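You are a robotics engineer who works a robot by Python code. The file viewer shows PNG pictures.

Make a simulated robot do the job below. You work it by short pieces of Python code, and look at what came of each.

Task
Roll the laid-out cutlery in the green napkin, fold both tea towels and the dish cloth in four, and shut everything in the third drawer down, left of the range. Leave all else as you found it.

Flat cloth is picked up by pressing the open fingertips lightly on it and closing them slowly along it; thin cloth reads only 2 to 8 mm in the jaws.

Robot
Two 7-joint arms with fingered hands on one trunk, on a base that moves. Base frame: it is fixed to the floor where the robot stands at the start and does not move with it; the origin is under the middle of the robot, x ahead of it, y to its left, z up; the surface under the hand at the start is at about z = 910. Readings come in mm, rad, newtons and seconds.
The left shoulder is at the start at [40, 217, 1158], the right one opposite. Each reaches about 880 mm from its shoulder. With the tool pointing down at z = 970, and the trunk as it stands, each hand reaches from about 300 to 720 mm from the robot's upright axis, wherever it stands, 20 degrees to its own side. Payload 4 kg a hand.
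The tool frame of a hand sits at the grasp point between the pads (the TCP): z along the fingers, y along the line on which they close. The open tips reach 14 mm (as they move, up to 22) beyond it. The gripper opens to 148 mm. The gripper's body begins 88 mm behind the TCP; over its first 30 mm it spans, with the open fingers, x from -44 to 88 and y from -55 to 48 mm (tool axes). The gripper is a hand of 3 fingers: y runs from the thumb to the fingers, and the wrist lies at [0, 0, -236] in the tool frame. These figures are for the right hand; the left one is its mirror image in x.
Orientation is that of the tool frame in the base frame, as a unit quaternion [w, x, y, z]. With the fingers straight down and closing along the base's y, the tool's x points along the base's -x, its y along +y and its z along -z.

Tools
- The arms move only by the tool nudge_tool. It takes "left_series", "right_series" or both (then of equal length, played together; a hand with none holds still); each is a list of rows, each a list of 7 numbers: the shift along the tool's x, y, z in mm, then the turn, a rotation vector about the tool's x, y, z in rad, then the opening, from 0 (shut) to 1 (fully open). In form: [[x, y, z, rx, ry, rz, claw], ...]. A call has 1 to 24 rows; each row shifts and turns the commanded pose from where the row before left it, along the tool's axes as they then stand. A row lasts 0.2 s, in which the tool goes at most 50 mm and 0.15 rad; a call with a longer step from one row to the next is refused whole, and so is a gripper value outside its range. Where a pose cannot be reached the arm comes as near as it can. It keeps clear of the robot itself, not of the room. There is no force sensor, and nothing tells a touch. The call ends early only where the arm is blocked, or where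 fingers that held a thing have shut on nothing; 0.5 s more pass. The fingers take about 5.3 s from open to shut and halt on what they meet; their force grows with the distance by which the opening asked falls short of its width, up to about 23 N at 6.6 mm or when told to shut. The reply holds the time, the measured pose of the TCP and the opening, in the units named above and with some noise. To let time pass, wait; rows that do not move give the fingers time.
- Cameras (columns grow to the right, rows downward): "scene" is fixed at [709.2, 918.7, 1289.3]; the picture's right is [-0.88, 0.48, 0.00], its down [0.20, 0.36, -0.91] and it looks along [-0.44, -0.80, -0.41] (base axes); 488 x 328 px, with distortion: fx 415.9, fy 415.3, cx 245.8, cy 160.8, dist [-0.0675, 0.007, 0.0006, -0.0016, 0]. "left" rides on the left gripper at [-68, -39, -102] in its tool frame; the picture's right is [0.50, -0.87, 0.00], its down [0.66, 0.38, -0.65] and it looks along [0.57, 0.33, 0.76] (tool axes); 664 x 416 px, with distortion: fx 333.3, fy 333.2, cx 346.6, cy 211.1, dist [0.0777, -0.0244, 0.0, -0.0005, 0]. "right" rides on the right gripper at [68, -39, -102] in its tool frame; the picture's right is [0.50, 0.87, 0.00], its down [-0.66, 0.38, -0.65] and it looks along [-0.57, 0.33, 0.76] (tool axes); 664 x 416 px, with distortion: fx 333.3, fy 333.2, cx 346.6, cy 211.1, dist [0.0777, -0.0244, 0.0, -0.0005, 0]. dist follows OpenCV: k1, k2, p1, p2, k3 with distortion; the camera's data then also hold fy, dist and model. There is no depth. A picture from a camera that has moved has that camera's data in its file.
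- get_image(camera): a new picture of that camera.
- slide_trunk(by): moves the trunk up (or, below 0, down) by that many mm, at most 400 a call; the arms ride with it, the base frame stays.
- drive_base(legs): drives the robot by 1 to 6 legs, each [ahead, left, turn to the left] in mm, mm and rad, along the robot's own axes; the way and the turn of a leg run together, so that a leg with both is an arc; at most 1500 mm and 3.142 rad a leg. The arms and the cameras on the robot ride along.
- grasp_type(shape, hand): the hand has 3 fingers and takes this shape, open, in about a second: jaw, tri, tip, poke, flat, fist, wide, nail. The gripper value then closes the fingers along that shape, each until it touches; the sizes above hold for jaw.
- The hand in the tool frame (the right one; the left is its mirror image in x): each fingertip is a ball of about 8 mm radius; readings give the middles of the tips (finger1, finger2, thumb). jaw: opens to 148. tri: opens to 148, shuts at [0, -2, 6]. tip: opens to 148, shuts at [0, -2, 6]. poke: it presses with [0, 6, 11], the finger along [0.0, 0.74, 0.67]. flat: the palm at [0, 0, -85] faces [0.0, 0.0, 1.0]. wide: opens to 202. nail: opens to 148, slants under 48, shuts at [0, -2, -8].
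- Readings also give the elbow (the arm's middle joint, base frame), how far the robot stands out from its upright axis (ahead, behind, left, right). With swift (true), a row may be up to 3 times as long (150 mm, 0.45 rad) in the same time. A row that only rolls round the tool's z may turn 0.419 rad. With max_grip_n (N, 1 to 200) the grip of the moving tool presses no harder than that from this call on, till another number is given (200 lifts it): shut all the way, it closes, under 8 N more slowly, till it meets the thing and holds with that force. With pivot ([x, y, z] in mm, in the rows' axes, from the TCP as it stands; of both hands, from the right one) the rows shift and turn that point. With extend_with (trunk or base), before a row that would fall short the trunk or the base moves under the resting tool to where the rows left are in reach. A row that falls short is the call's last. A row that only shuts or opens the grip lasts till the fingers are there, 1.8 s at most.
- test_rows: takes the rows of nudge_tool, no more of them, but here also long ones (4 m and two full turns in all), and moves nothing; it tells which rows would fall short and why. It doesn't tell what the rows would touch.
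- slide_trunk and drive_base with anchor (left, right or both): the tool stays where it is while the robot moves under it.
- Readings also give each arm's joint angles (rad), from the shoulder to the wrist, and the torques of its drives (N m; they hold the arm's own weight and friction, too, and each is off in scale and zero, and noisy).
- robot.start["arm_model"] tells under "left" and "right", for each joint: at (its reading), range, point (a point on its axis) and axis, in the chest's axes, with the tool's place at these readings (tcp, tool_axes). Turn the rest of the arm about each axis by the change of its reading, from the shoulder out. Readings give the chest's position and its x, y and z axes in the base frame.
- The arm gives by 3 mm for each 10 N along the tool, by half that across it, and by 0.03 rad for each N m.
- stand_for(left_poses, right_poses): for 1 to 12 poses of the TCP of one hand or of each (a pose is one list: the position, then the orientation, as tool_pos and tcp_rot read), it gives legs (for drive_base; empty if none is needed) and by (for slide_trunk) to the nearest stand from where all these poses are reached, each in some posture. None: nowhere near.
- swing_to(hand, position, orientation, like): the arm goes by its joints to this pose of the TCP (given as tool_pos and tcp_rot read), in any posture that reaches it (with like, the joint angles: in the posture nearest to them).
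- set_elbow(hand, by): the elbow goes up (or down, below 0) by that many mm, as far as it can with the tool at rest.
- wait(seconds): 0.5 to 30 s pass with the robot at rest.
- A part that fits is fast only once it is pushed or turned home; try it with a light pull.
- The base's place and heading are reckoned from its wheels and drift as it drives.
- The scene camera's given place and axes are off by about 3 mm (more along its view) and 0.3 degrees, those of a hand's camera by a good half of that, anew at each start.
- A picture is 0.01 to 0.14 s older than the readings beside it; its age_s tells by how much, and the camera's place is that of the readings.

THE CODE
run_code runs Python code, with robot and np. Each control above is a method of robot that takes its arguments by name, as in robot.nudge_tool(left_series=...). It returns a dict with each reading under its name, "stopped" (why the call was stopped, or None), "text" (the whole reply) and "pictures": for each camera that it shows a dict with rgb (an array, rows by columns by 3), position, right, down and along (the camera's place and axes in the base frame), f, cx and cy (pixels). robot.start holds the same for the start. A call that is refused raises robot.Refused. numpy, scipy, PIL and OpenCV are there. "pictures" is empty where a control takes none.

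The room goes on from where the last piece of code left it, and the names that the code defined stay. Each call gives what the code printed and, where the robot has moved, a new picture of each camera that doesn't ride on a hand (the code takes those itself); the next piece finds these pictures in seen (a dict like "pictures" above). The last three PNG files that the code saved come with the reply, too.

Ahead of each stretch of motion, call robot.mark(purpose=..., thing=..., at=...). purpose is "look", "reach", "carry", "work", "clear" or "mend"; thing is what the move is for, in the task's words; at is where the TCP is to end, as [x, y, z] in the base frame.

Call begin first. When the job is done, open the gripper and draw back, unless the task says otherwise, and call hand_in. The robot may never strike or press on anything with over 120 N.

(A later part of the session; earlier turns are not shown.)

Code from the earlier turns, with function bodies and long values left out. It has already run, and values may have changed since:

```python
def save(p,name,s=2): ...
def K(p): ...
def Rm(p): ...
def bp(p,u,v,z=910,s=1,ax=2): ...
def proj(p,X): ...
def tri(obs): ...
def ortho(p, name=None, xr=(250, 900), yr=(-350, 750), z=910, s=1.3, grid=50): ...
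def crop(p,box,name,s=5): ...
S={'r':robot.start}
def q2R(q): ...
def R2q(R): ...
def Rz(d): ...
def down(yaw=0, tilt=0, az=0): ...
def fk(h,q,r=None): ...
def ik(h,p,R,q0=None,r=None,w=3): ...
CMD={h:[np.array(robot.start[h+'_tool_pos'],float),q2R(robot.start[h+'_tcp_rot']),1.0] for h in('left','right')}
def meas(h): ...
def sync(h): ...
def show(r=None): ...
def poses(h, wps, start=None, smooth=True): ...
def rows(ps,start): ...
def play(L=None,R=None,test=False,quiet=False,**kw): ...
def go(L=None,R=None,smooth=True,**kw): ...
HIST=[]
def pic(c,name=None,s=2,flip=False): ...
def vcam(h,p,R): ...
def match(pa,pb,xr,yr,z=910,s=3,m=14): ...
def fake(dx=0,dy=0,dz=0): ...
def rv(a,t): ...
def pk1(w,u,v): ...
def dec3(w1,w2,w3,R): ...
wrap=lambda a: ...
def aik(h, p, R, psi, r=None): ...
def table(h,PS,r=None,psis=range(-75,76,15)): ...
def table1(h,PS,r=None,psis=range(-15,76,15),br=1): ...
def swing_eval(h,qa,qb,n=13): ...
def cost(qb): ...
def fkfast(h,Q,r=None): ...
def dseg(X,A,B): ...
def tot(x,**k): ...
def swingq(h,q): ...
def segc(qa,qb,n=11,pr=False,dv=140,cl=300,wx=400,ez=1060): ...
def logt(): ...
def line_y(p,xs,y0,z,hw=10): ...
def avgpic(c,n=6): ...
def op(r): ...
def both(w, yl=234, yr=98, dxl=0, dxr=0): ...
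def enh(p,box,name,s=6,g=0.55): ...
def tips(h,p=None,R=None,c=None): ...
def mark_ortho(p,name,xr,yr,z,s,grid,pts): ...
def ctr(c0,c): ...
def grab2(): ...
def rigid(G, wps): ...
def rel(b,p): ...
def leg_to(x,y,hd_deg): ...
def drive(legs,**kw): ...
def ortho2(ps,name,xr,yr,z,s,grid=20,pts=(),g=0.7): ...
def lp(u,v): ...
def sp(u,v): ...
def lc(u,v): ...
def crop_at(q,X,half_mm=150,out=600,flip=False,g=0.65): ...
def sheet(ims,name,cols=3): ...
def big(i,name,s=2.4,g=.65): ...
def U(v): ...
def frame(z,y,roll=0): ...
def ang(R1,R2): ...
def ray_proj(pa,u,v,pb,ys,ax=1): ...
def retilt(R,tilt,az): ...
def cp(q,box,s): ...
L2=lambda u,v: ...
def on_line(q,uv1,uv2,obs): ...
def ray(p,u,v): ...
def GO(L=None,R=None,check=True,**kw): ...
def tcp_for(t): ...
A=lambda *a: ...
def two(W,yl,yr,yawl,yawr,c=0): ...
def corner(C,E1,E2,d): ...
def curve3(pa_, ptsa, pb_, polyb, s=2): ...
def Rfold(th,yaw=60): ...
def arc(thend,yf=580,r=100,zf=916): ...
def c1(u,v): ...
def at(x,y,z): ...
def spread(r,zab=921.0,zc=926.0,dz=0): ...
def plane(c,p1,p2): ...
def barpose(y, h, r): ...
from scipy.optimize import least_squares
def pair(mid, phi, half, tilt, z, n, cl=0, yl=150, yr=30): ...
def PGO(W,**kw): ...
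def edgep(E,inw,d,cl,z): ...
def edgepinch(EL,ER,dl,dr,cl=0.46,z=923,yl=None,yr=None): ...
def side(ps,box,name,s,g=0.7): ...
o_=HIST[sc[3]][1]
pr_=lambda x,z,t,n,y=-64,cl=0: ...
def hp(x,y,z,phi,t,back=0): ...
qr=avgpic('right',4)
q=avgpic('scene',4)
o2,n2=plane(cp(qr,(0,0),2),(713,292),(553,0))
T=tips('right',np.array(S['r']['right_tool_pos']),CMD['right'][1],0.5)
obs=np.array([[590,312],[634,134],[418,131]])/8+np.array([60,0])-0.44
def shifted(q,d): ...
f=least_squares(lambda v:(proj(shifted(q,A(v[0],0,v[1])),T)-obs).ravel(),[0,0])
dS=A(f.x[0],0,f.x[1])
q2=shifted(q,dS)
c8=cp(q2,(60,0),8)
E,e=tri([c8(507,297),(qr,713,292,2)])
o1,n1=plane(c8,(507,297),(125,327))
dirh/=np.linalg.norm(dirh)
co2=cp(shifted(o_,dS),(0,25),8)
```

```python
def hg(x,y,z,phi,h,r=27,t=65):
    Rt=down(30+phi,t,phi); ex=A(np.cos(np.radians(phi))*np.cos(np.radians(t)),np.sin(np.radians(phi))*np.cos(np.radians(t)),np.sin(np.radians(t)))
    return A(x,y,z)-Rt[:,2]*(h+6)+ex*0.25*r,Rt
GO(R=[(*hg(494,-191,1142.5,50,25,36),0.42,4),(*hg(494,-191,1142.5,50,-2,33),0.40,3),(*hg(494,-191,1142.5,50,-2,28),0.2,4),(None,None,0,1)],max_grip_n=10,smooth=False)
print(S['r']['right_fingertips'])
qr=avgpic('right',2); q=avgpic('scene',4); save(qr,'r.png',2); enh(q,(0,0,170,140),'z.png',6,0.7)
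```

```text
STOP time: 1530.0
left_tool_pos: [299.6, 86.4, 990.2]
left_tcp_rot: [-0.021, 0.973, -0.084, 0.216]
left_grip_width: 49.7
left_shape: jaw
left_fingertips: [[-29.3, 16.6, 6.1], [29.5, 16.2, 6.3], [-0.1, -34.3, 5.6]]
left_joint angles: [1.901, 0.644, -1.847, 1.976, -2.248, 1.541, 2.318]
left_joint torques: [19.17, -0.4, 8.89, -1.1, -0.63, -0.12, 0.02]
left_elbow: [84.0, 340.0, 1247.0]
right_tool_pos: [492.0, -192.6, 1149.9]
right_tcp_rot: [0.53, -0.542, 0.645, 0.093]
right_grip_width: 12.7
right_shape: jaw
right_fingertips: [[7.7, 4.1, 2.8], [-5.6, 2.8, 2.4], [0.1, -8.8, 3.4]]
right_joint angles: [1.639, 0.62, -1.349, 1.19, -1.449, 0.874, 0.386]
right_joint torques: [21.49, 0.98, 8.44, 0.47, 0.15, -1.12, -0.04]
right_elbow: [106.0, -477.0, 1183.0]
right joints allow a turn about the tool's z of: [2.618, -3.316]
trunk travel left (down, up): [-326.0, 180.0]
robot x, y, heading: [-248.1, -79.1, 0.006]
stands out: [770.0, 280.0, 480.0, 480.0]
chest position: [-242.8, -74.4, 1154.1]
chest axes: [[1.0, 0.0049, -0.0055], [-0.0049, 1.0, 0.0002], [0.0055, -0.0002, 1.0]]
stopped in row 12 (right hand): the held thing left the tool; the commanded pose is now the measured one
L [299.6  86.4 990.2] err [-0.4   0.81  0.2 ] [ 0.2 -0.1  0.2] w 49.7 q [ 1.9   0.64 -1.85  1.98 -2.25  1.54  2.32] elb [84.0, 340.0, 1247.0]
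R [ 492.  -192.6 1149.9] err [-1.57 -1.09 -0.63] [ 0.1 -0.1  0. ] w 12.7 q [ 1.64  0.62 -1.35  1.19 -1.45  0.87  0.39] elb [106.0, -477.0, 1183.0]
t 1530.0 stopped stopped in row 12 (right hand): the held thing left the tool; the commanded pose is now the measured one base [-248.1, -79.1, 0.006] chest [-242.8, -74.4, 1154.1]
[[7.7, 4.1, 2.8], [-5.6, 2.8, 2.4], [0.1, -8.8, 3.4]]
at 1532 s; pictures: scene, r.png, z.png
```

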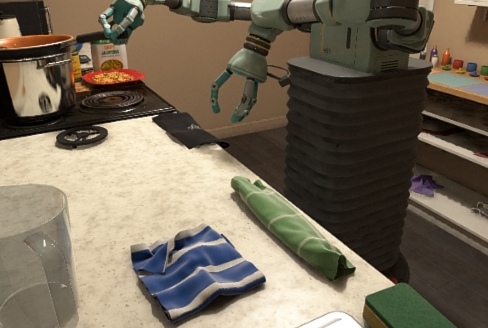

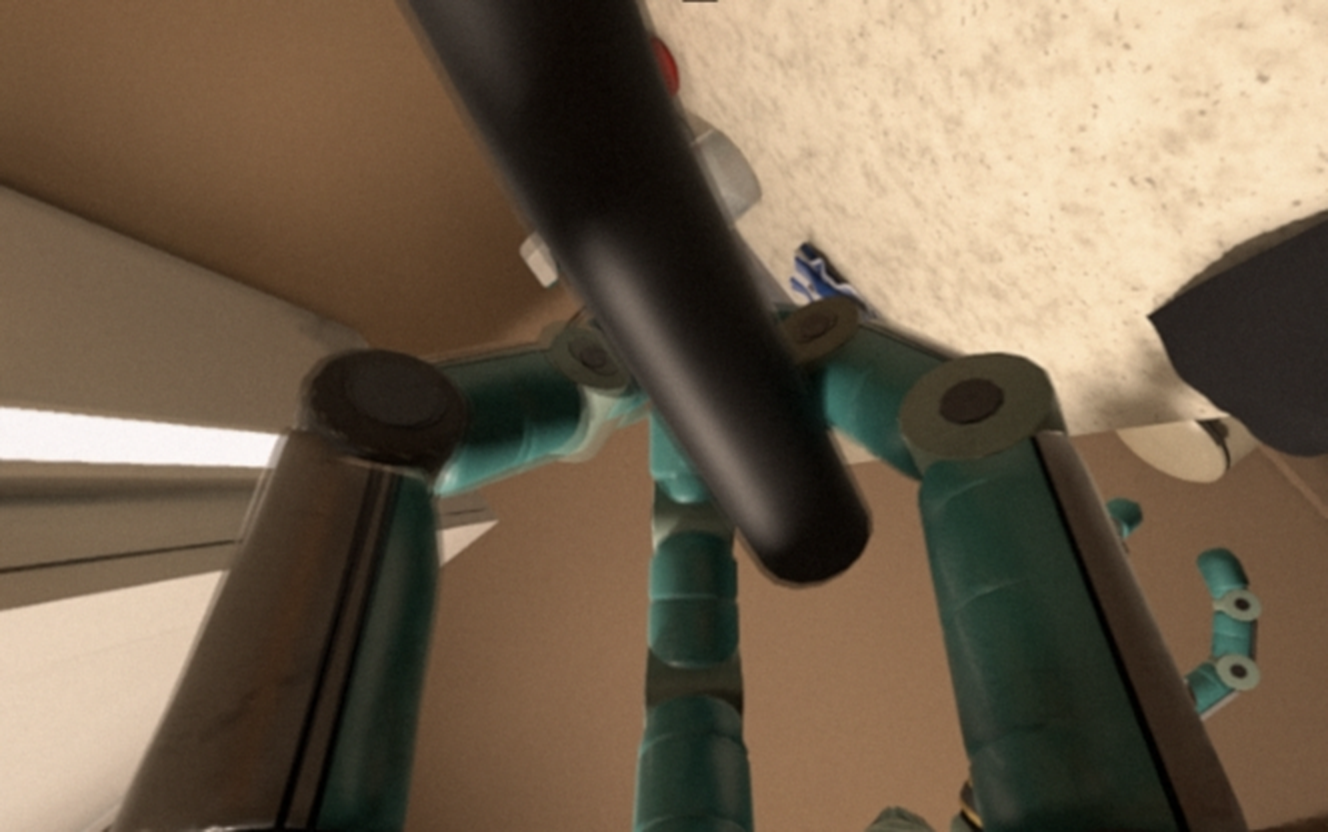

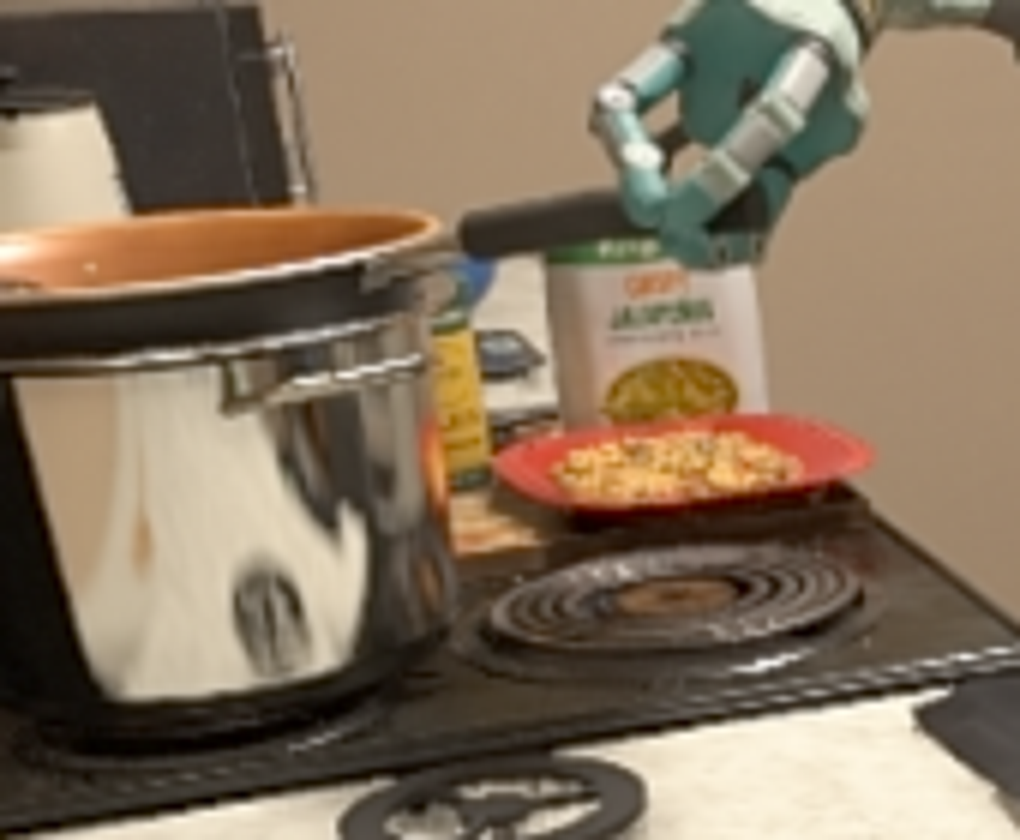

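```python
sync('right'); CMD['right'][1]=hg(0,0,0,50,0)[1]
qr=avgpic('right',3); q=avgpic('scene',6); q2=shifted(q,dS)
enh(q,(60,0,200,70),'z.png',8,0.6)
Rt=CMD['right'][1]; pT=np.array(S['r']['right_tool_pos'])
cr=cp(qr,(0,0),2)
for D in (21,22,23):
    ang=np.linalg.norm(ray(qr,765/2,568/2)-ray(qr,870/2,520/2)); X=np.array(qr['position'])+ray(qr,817/2,544/2)*D/ang
    print(D,X.round(1),(Rt.T@(X-pT)).round(1))
print(bp(qr,817,544,1145,2))
```

```text
21 [ 453.5 -194.6 1151.2] [ -5.6  29.4 -24.4]
22 [ 452.5 -188.6 1150.9] [ -9.   32.7 -20.6]
23 [ 451.6 -182.6 1150.6] [-12.5  35.9 -16.9]
[ 435.74  -82.05 1145.  ]
at 1534 s; pictures: z.png
```

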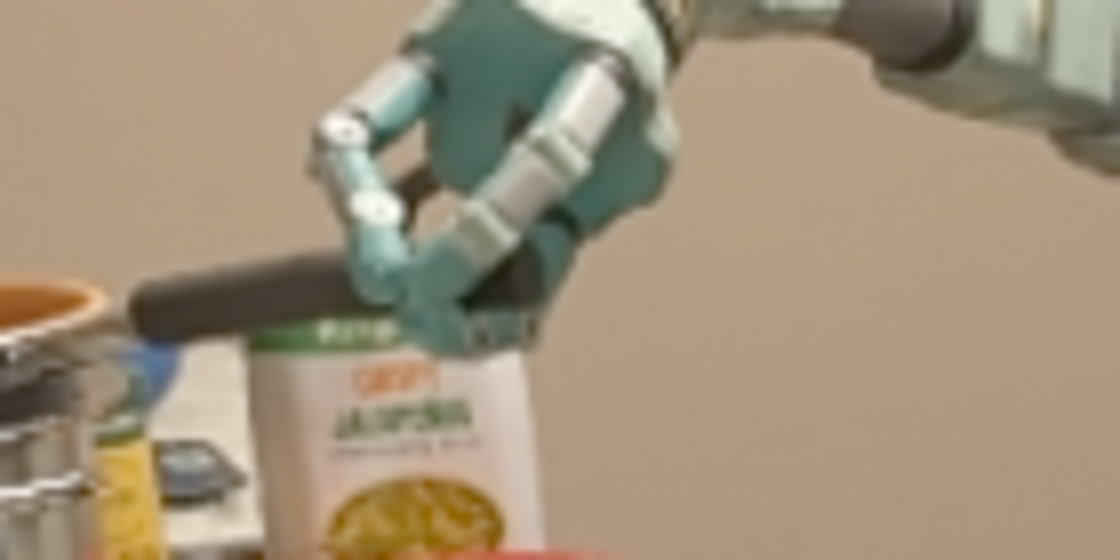

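```python
p0=CMD['right'][0].copy()
GO(R=[(p0+A(0,0,-7),None,0.1,3),(p0+A(-4,-5,-3),None,0.4,6)],smooth=False)
qr=avgpic('right',3); q=avgpic('scene',6); q2=shifted(q,dS)
enh(q,(60,0,200,70),'z.png',8,0.6); save(qr,'r.png',2)
```

```text
L [299.5  86.4 990.4] err [-0.5   0.81  0.4 ] [ 0.2 -0.1  0.2] w 49.7 q [ 1.9   0.64 -1.85  1.97 -2.25  1.54  2.32] elb [85.1, 340.0, 1247.0]
R [ 487.9 -197.3 1147.2] err [-0.1  0.3  0.3] [-0.2 -0.1 -0. ] w 58.3 q [ 1.63  0.64 -1.35  1.21 -1.45  0.87  0.39] elb [103.0, -483.0, 1181.0]
t 1536.5 stopped None base [-248.1, -79.1, 0.006] chest [-243.3, -74.4, 1154.1]
at 1536 s; pictures: scene, z.png, r.png
```

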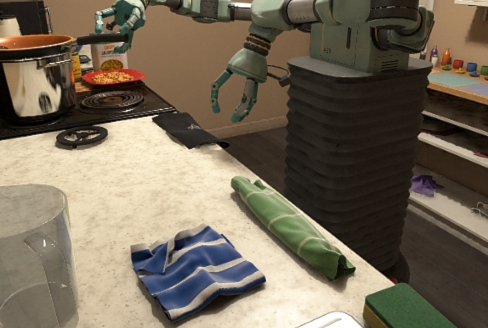

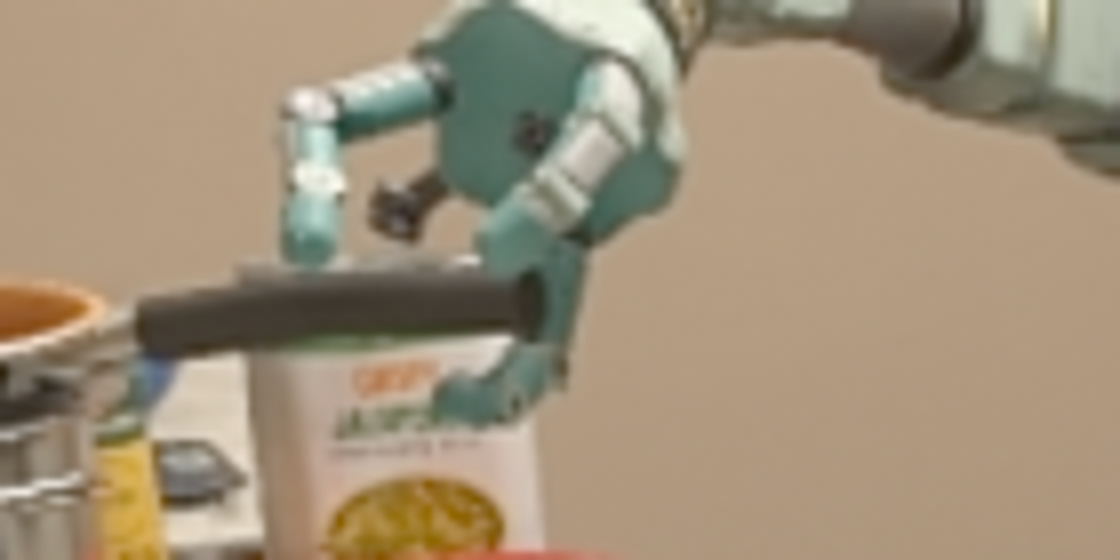

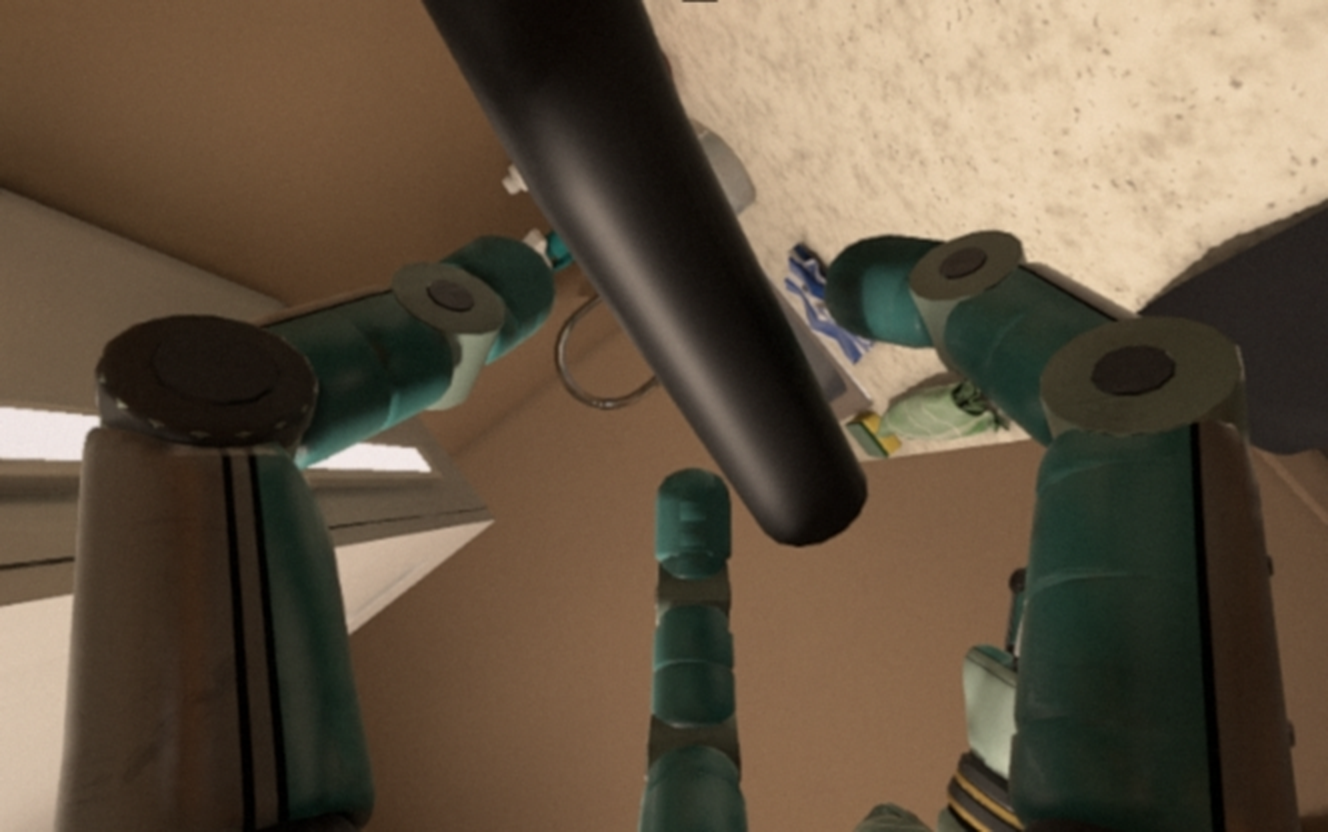

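```python
c8=cp(q2,(60,0),8)
E,e=tri([c8(528,302),(qr,812,508,2)]); print(E,e)
o1,n1=plane(c8,(528,302),(145,325)); o2,n2=plane(cp(qr,(0,0),2),(812,508),(532,0))
dirh=np.cross(n1,n2); dirh/=np.linalg.norm(dirh); print(dirh,np.degrees(np.arctan2(dirh[1],dirh[0])))
print('grip start',bp(*c8(145,325)[:3],E[2]-12))
pT=np.array(S['r']['right_tool_pos']); Rt=CMD['right'][1]
print('in tool',Rt.T@(E-pT), Rt.T@(E+dirh*np.sign(dirh[0])*35-pT))
```

```text
[ 456.54 -197.26 1142.2 ] [2.9, 2.9]
[ 0.77 -0.63 -0.07] -39.50531314690319
grip start [ 565.57 -287.66 1130.2 ]
in tool [ -0.73  27.35 -16.13] [ 18.45  -1.91 -14.87]
at 1536 s; pictures: none, as the robot has not moved
```

```python
G0=A(482,-218,1140.5)
GO(R=[(*hg(*G0,50,4,30),0.34,3),(*hg(*G0,50,4,28),0.2,4),(None,None,0.12,2)],max_grip_n=10,smooth=False)
print(S['r']['right_fingertips'])
qr=avgpic('right',2); q=avgpic('scene',4); save(qr,'r.png',2); enh(q,(60,0,200,70),'z.png',8,0.6)
```

```text
L [299.4  86.  990.5] err [-0.6   0.41  0.5 ] [ 0.2 -0.1  0.2] w 49.7 q [ 1.9   0.64 -1.85  1.97 -2.25  1.54  2.32] elb [85.1, 340.0, 1247.0]
R [ 477.6 -223.  1152. ] err [-0.48 -0.32  0.93] [-0.1 -0.   0.1] w 28.1 q [ 1.64  0.7  -1.34  1.24 -1.44  0.9   0.36] elb [91.0, -501.0, 1181.0]
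t 1540.0 stopped None base [-248.1, -79.2, 0.006] chest [-243.5, -74.8, 1154.1]
[[18.2, 9.4, 5.4], [-17.1, 7.2, 3.4], [0.7, -18.4, 4.3]]
at 1540 s; pictures: scene, r.png, z.png
```

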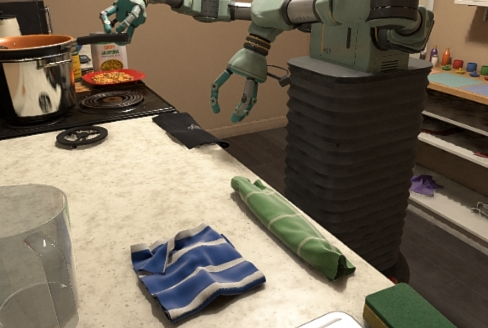

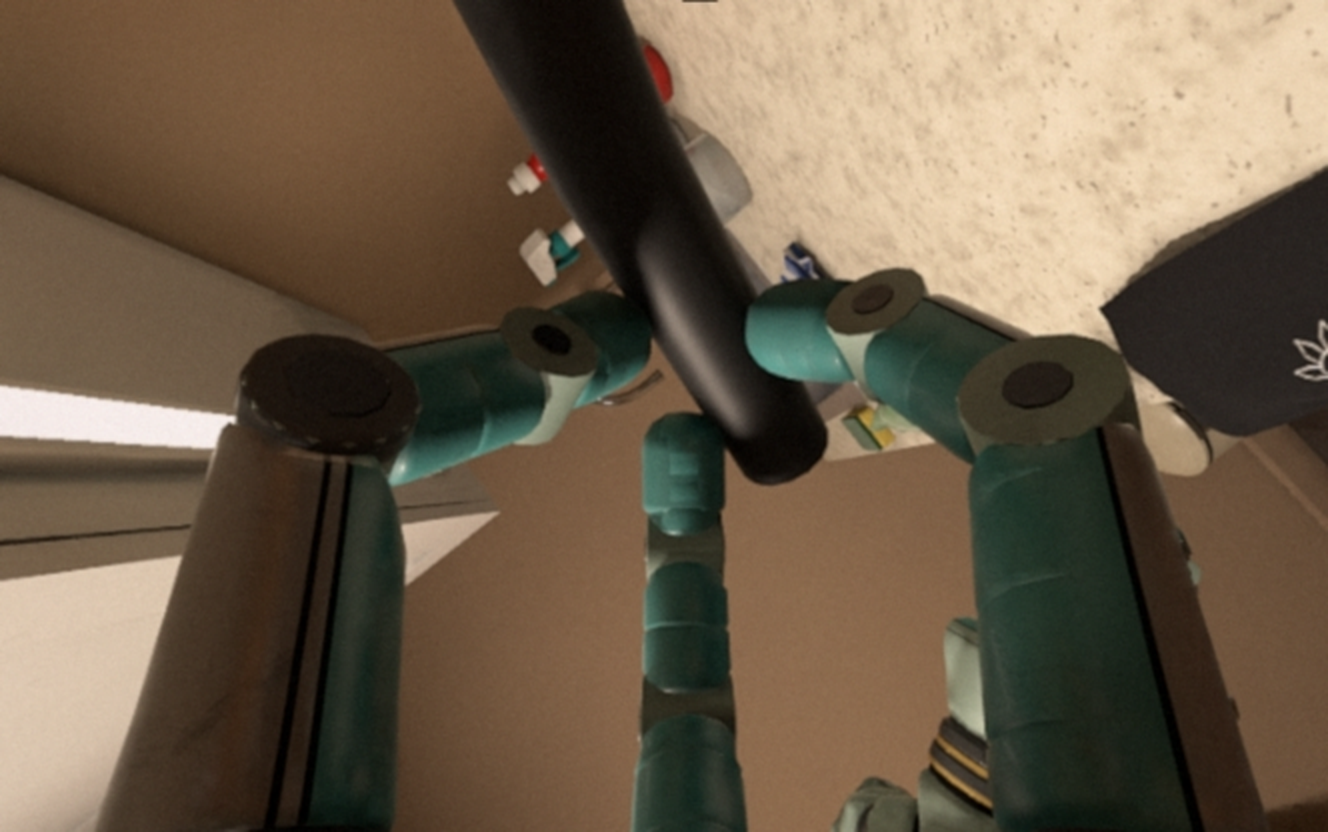

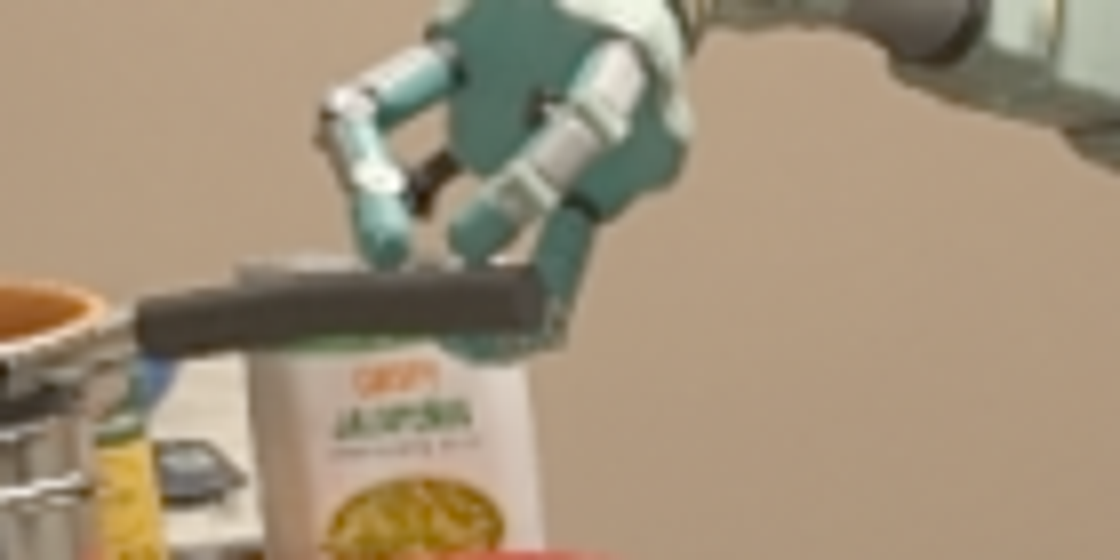

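```python
Cp=A(716,-385,0)
def arcp(a,Rr,h=12,r=20): 
    g=Cp+A(np.cos(np.radians(a)),np.sin(np.radians(a)),0)*Rr
    return hg(g[0],g[1],1141.5,a-91,h,r)
print(arcp(142,285)[0],CMD['right'][0])
GO(R=[(*arcp(136,285),0.12,4),(*arcp(127,285),0.12,5),(*arcp(118,285),0.12,5),(*arcp(110,285),0.12,5)],max_grip_n=10)
print(S['r']['right_fingertips'])
qr=avgpic('right',2); q=avgpic('scene',6); save(qr,'r.png',2); side([o_,q],(0,15,136,135),'z.png',7,0.8)
```

```text
[ 482.48 -220.57 1153.64] [ 478.08 -222.68 1151.07]
STOP time: 1544.5
left_tool_pos: [299.5, 87.0, 990.3]
left_tcp_rot: [-0.02, 0.973, -0.084, 0.216]
left_grip_width: 49.7
left_shape: jaw
left_fingertips: [[-29.3, 16.6, 6.1], [29.5, 16.2, 6.3], [-0.1, -34.3, 5.6]]
left_joint angles: [1.901, 0.644, -1.847, 1.976, -2.248, 1.541, 2.318]
left_joint torques: [19.09, -0.44, 8.56, -0.98, -0.62, -0.13, 0.05]
left_elbow: [84.0, 340.0, 1247.0]
right_tool_pos: [606.8, -120.9, 1154.6]
right_tcp_rot: [0.536, -0.35, 0.767, -0.053]
right_grip_width: 19.2
right_shape: jaw
right_fingertips: [[7.2, 3.5, 1.1], [-7.0, 4.7, 0.7], [-0.5, -10.7, 2.3]]
right_joint angles: [1.745, 0.161, -1.593, 0.731, -2.047, 0.712, 1.302]
right_joint torques: [21.08, 0.59, 4.94, -0.34, -0.35, -0.79, -0.02]
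right_elbow: [152.0, -317.0, 1218.0]
right joints allow a turn about the tool's z of: [2.094, -4.363]
trunk travel left (down, up): [-326.0, 180.0]
robot x, y, heading: [-248.1, -79.1, 0.006]
stands out: [870.0, 280.0, 480.0, 310.0]
chest position: [-243.1, -73.6, 1154.1]
chest axes: [[1.0, 0.0049, -0.0053], [-0.005, 1.0, -0.0004], [0.0053, 0.0005, 1.0]]
stopped in row 19 (right hand): the held thing left the tool; the commanded pose is now the measured one
L [299.5  87.  990.3] err [-0.5   1.41  0.3 ] [ 0.1 -0.   0.2] w 49.7 q [ 1.9   0.64 -1.85  1.98 -2.25  1.54  2.32] elb [84.0, 340.0, 1247.0]
R [ 606.8 -120.9 1154.6] err [1.7  0.91 0.96] [-0.1 -0.2 -0. ] w 19.2 q [ 1.75  0.16 -1.59  0.73 -2.05  0.71  1.3 ] elb [152.0, -317.0, 1218.0]
t 1544.5 stopped stopped in row 19 (right hand): the held thing left the tool; the commanded pose is now the measured one base [-248.1, -79.1, 0.006] chest [-243.1, -73.6, 1154.1]
[[7.2, 3.5, 1.1], [-7.0, 4.7, 0.7], [-0.5, -10.7, 2.3]]
at 1545 s; pictures: scene, r.png, z.png
```

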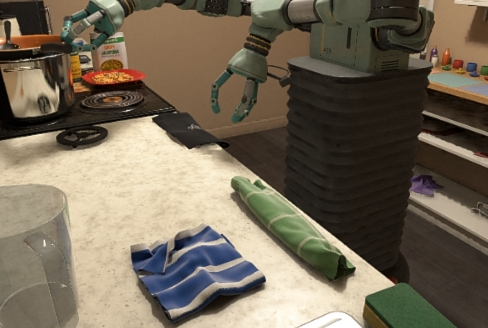

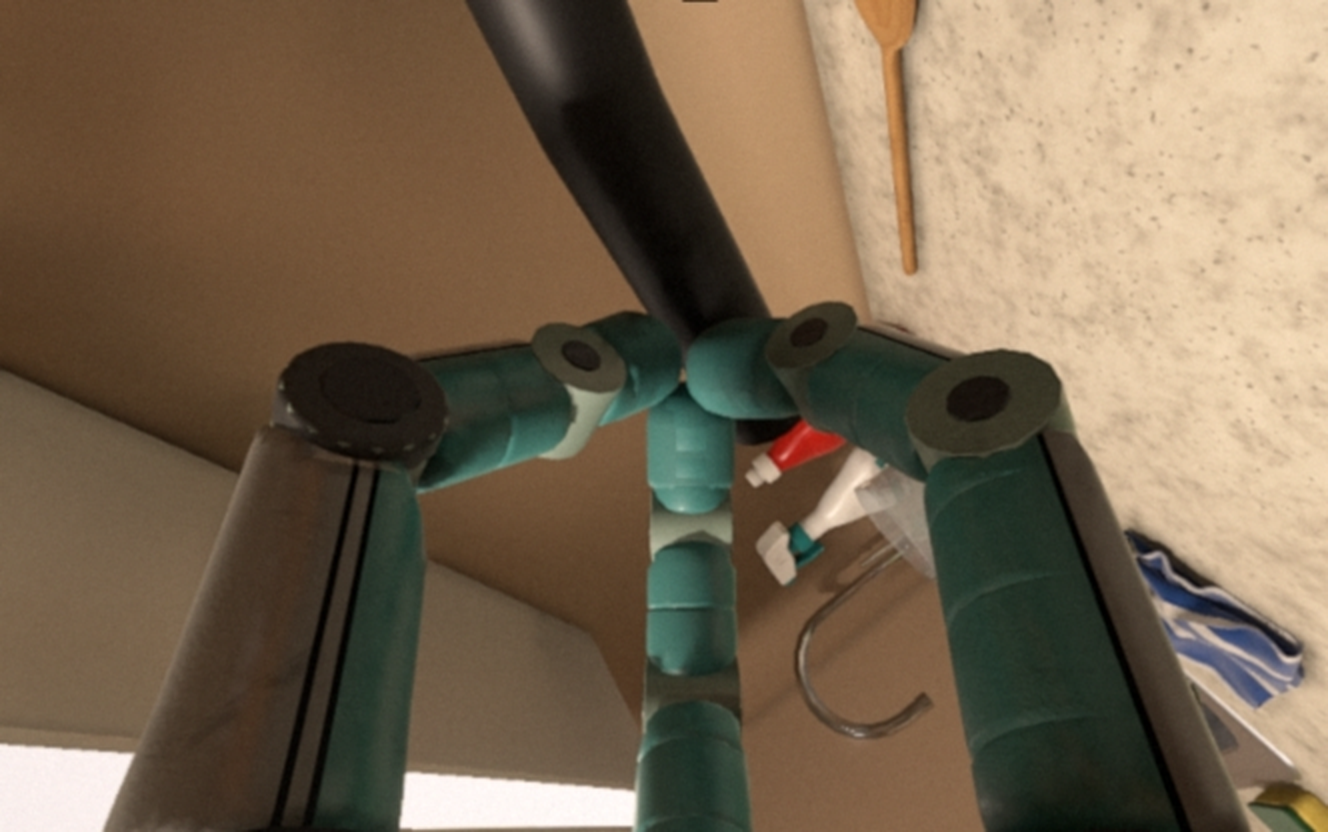

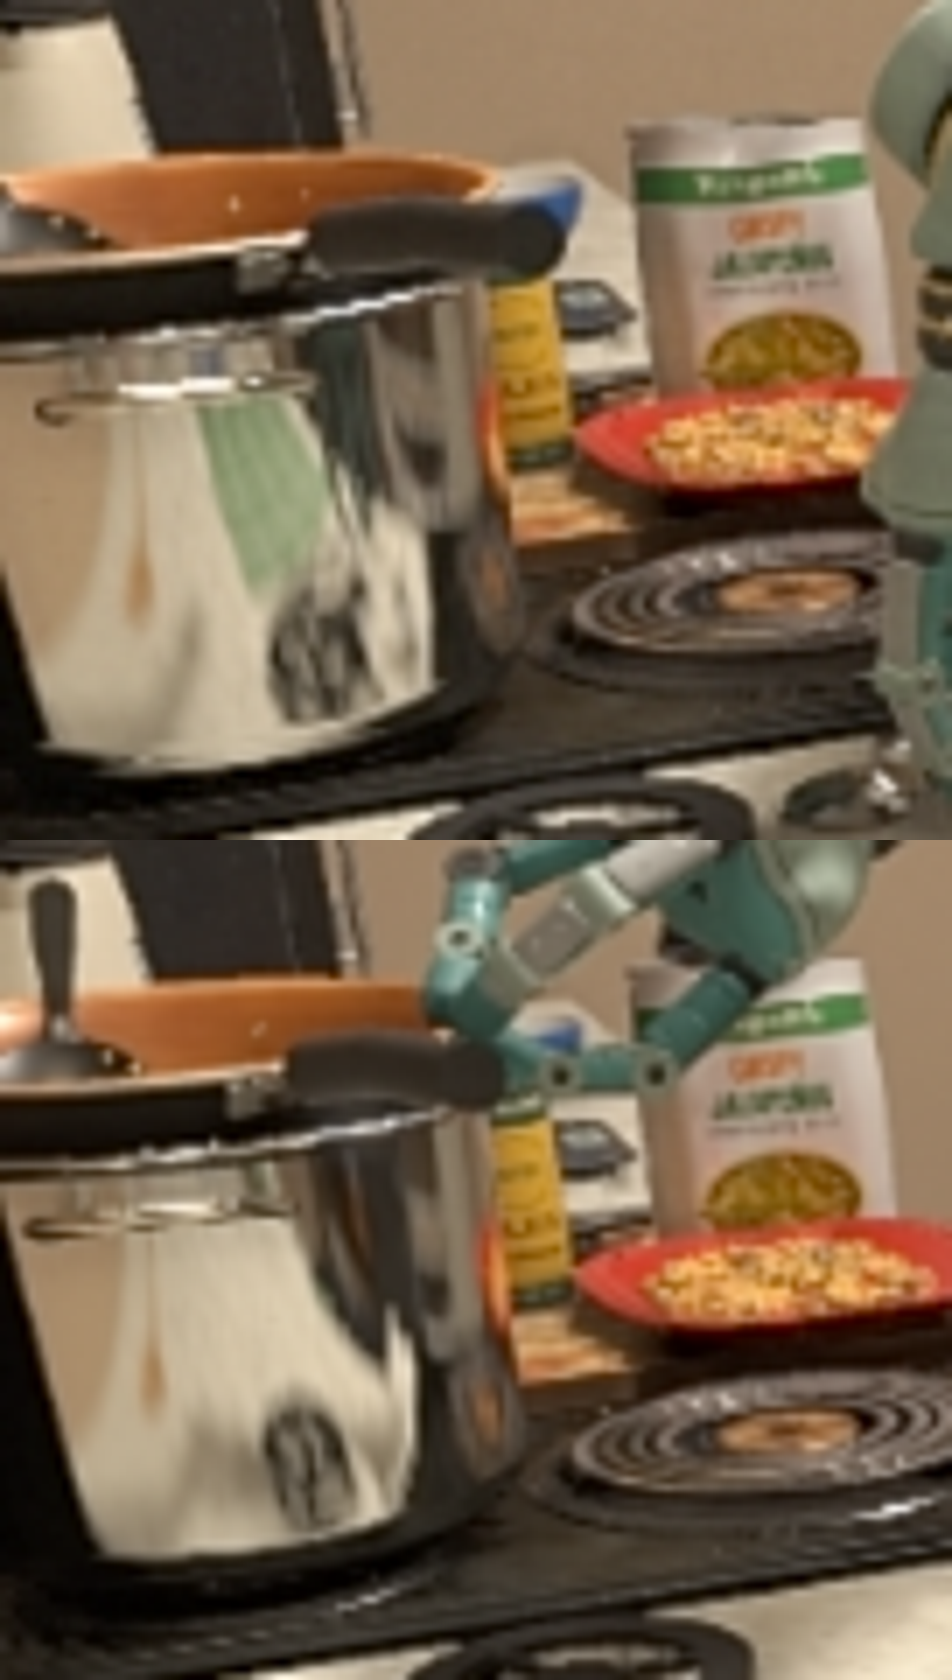

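```python
sync('right')
print([(i,HIST[i][0],np.round(HIST[i][1]['position']).tolist()) for i in range(763,769)])
h5=HIST[765][1]; h6=HIST[766][1]
o1,n1=plane(cp(h5,(0,0),2),(1218,645),(1326,517)); o2,n2=plane(cp(h6,(0,0),2),(2,578),(222,612))
dl=np.cross(n1,n2); dl/=np.linalg.norm(dl); print('dir',dl,np.degrees(np.arctan2(dl[1],dl[0])))
r_=ray(h5,1218/2,645/2); t_=((o2-o1)@n2)/(r_@n2); tip=o1+r_*t_; print('old tip',tip)
print('scene px of old tip',proj(shifted(o_,dS),tip))
cq=cp(shifted(q,dS),(0,15),7)
for z in (tip[2]-10,tip[2],tip[2]+10): print('new tip at z',bp(*cq(52,885-840)[:3],z).round(0))
print('bowl',bp(*cq(58,1045-840)[:3],1112).round(0), 'old bowl',bp(*cp(shifted(o_,dS),(0,15),7)(10,205)[:3],1112).round(0))
enh(h5,(500,130,664,400),'a.png',4,0.6); enh(h6,(0,150,300,416),'b.png',4,0.6)
```

```text
[(763, 'left', [182.0, -372.0, 983.0]), (764, 'right', [181.0, -663.0, 983.0]), (765, 'left', [169.0, -393.0, 1233.0]), (766, 'right', [169.0, -685.0, 1233.0]), (767, 'scene', [709.0, 919.0, 1289.0]), (768, 'scene', [709.0, 919.0, 1289.0])]
dir [ 0.17 -0.94  0.3 ] -79.86508633754318
old tip [ 762.2  -585.08 1167.85]
scene px of old tip [[-5.42 21.52]]
new tip at z [ 728. -696. 1158.]
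new tip at z [ 728. -573. 1168.]
new tip at z [ 727. -450. 1178.]
bowl [ 737. -476. 1112.] old bowl [ 755. -490. 1112.]
at 1545 s; pictures: a.png, b.png
```

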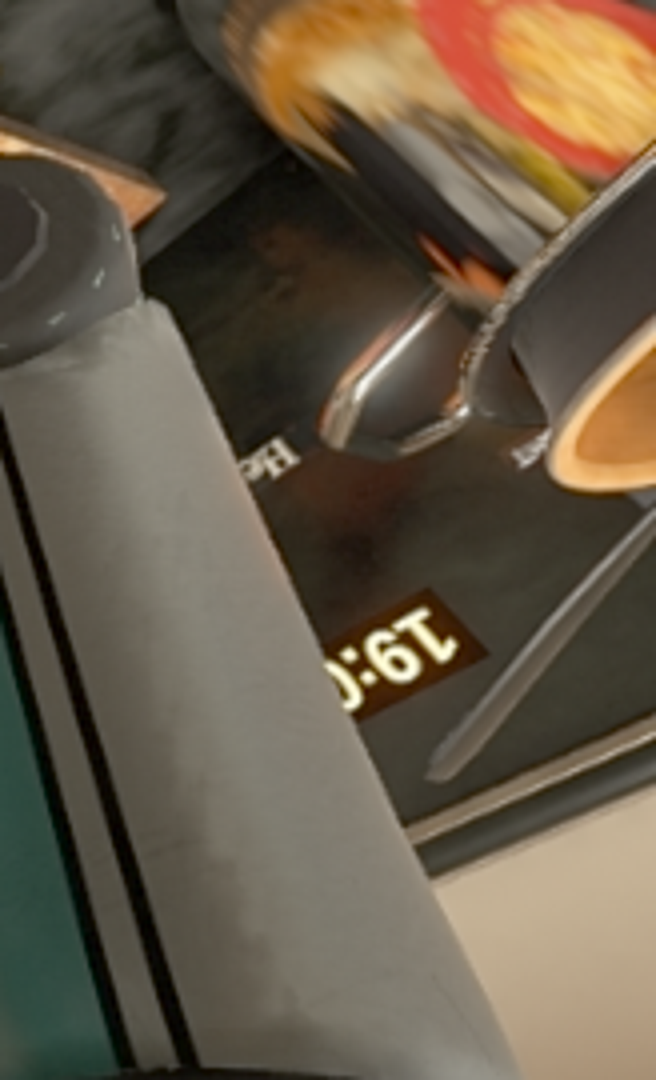

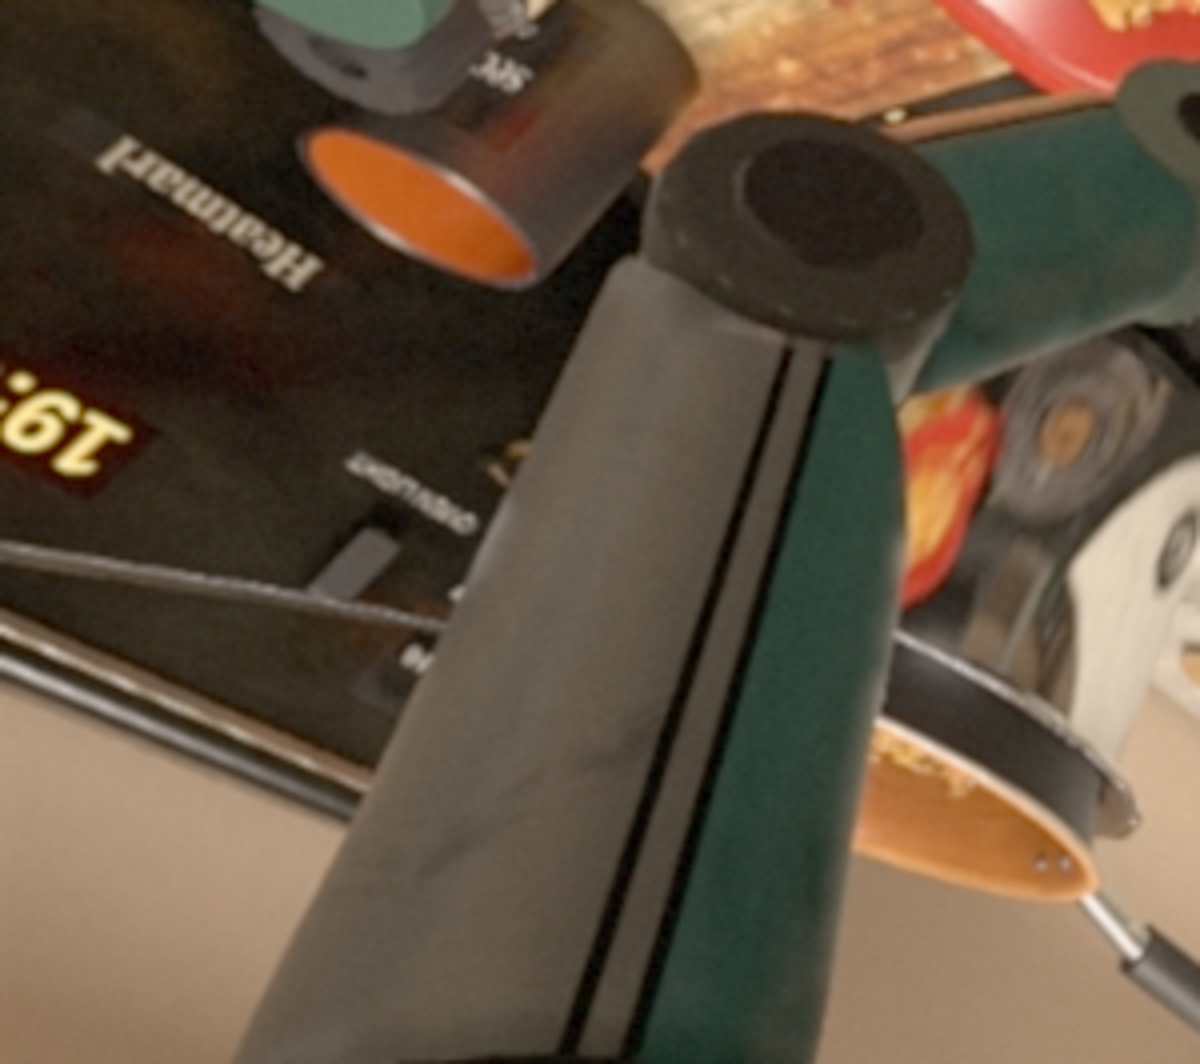

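```python
Rt=CMD['right'][1]; pT=np.array(S['r']['right_tool_pos']); q2=shifted(q,dS); cq=cp(q2,(0,15),7)
qr=avgpic('right',3)
o1,n1=plane(cq,(470,235),(310,228))
for z in (1141,1143,1145,1147): print(z,bp(*cq(470,235)[:3],z).round(0),bp(*cq(305,228)[:3],z-12).round(0))
print('end tri',tri([cq(470,235),(qr,755,412,2)]))
Tw=pT+np.array(S['r']['right_fingertips'])@Rt.T; print(Tw.round(0), (proj(q2,Tw)-[0,15]+.5)*7)
# axis from the hand camera: centre ray and apparent width
for (ua,va),(ub,vb) in [((640,305),(738,250)),((545,150),(665,95))]:
    ra,rb=ray(qr,ua/2,va/2),ray(qr,ub/2,vb/2); ang=np.linalg.norm(ra-rb); m=(ra+rb)/np.linalg.norm(ra+rb)
    for D in (22,24,26): X=np.array(qr['position'])+m*D/ang; print(D,X.round(0),(Rt.T@(X-pT)).round(0))
```

```text
1141 [ 617.  -90. 1141.] [ 657. -223. 1129.]
1143 [ 618.  -76. 1143.] [ 658. -209. 1131.]
1145 [ 619.  -62. 1145.] [ 659. -195. 1133.]
1147 [ 621.  -49. 1147.] [ 660. -180. 1135.]
end tri (array([ 618.12,  -81.2 , 1143.55]), [1.4, 1.4])
[[ 605. -122. 1147.]
 [ 606. -113. 1158.]
 [ 614. -128. 1159.]] [[492.42 200.23]
 [485.73 170.64]
 [454.75 163.24]]
22 [ 622. -128. 1143.] [11. -7. 16.]
24 [ 631. -120. 1141.] [ 6. -4. 27.]
26 [ 640. -111. 1139.] [ 1. -1. 38.]
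22 [ 632. -158. 1141.] [ 29. -34.  16.]
24 [ 641. -153. 1139.] [ 25. -33.  27.]
26 [ 651. -147. 1137.] [ 22. -33.  38.]
at 1545 s; pictures: none, as the robot has not moved
```

```python
G0=A(628.5,-122,1142)
GO(R=[(*hg(*G0,17,20,20),0.25,3),(*hg(*G0,17,12,30),0.36,2),(*hg(*G0,17,1,29),0.36,3),(*hg(*G0,17,1,27),0.2,3),(None,None,0.16,2)],max_grip_n=12,smooth=False)
print(S['r']['right_fingertips'])
qr=avgpic('right',2); q=avgpic('scene',4); save(qr,'r.png',2); enh(q,(20,0,140,70),'z.png',9,0.6)
```

```text
L [299.4  87.4 990.3] err [-0.6   1.81  0.3 ] [ 0.1 -0.   0.2] w 49.7 q [ 1.9   0.64 -1.85  1.98 -2.25  1.54  2.32] elb [84.0, 340.0, 1247.0]
R [ 627.  -122.3 1151.4] err [1.84 0.72 0.32] [-0.1  0.1  0. ] w 33.8 q [ 1.72  0.03 -1.53  0.44 -1.93  0.7   1.08] elb [153.0, -270.0, 1212.0]
t 1548.7 stopped None base [-248.1, -79.2, 0.006] chest [-243.0, -73.2, 1154.1]
[[20.6, 11.6, 5.1], [-16.1, 5.0, 1.2], [0.4, -18.8, 3.0]]
at 1549 s; pictures: scene, r.png, z.png
```

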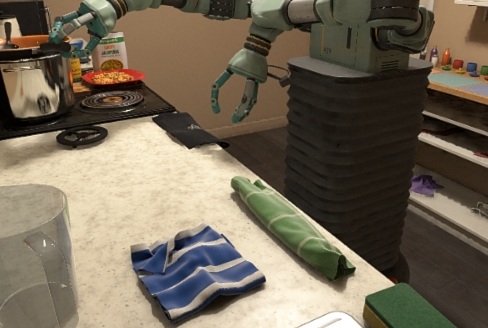

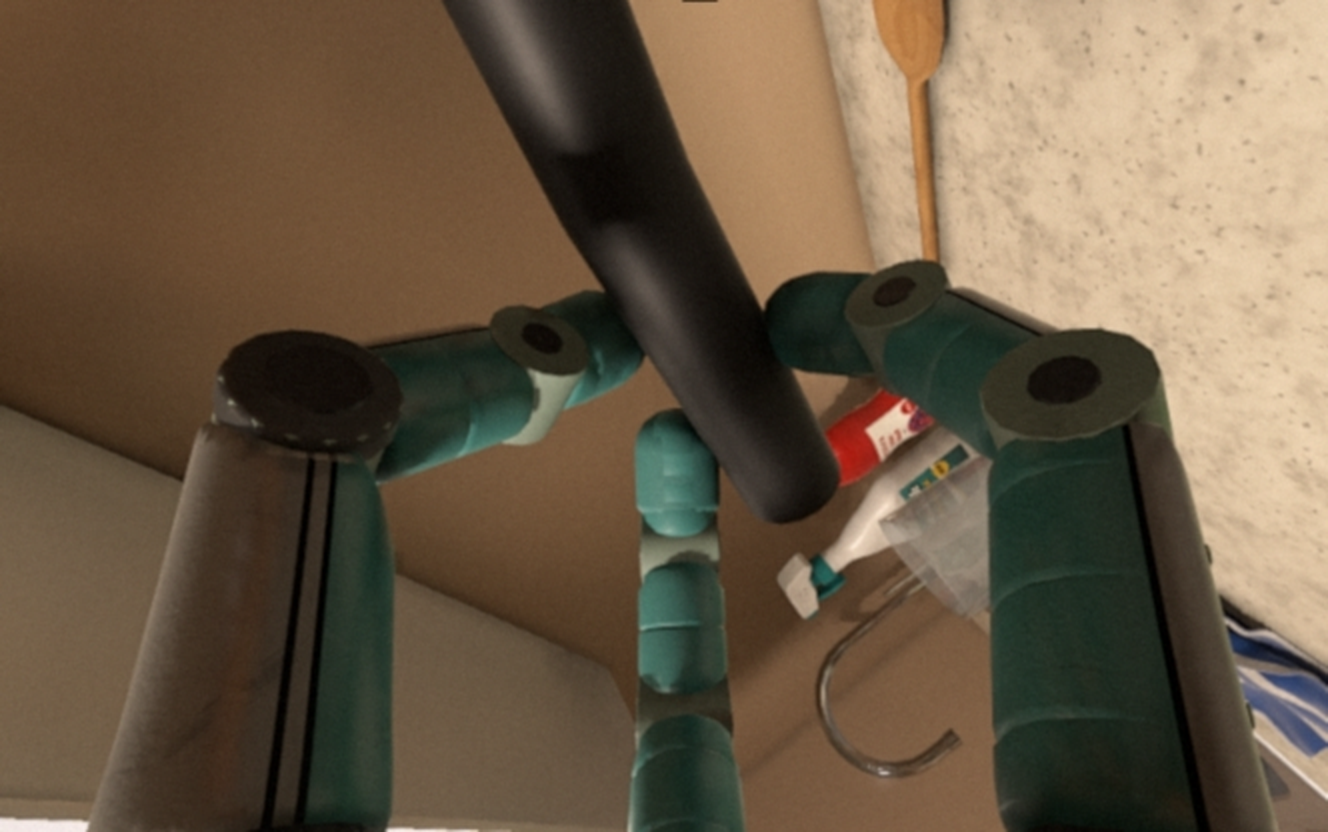

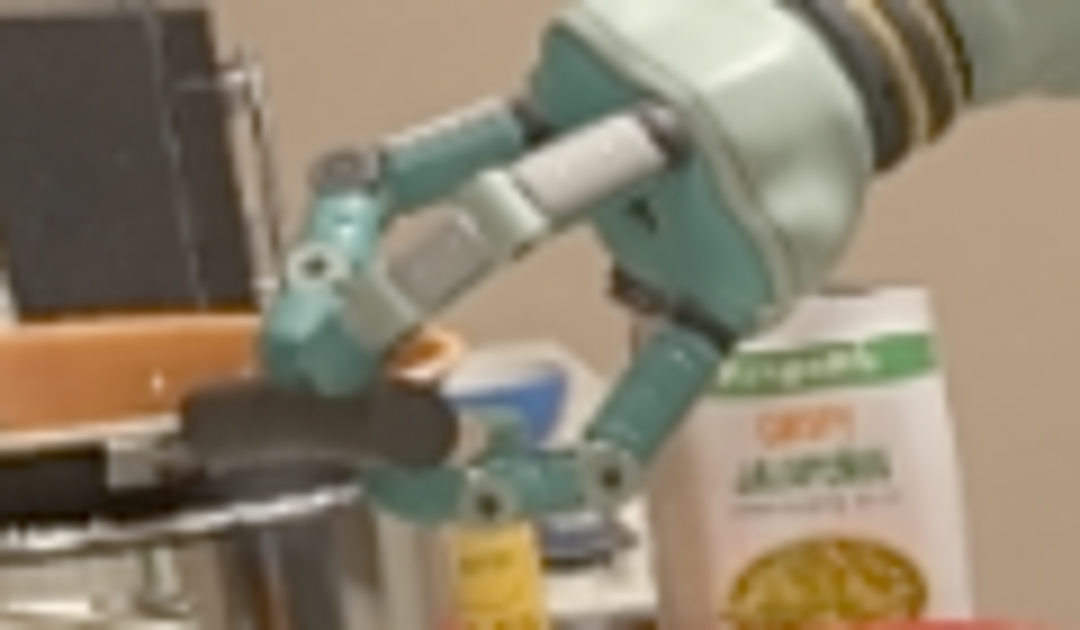

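```python
GO(R=[(*hg(G0[0]-6,G0[1]+20,1142,18,1,27),0.16,5),(*hg(G0[0]-14,G0[1]+44,1142,20,1,27),0.16,6)],max_grip_n=14)
print(S['r']['right_fingertips'])
qr=avgpic('right',2); q=avgpic('scene',6); save(qr,'r.png',2); side([o_,q],(0,15,136,135),'z.png',7,0.8)
```

```text
L [299.9  85.8 990.3] err [-0.1   0.21  0.3 ] [ 0.2 -0.1  0.2] w 49.7 q [ 1.9   0.64 -1.85  1.98 -2.25  1.54  2.32] elb [84.0, 340.0, 1247.0]
R [ 614.3  -85.8 1150.1] err [ 3.08 -6.61 -0.98] [ 0.1  0.2 -0.5] w 33.1 q [ 1.73  0.03 -1.56  0.54 -1.98  0.7   1.19] elb [153.0, -269.0, 1213.0]
t 1551.4 stopped None base [-248.1, -79.1, 0.006] chest [-242.0, -75.0, 1154.1]
[[23.3, 10.0, 4.8], [-12.7, 3.5, 1.0], [0.4, -16.5, 1.4]]
at 1551 s; pictures: scene, r.png, z.png
```

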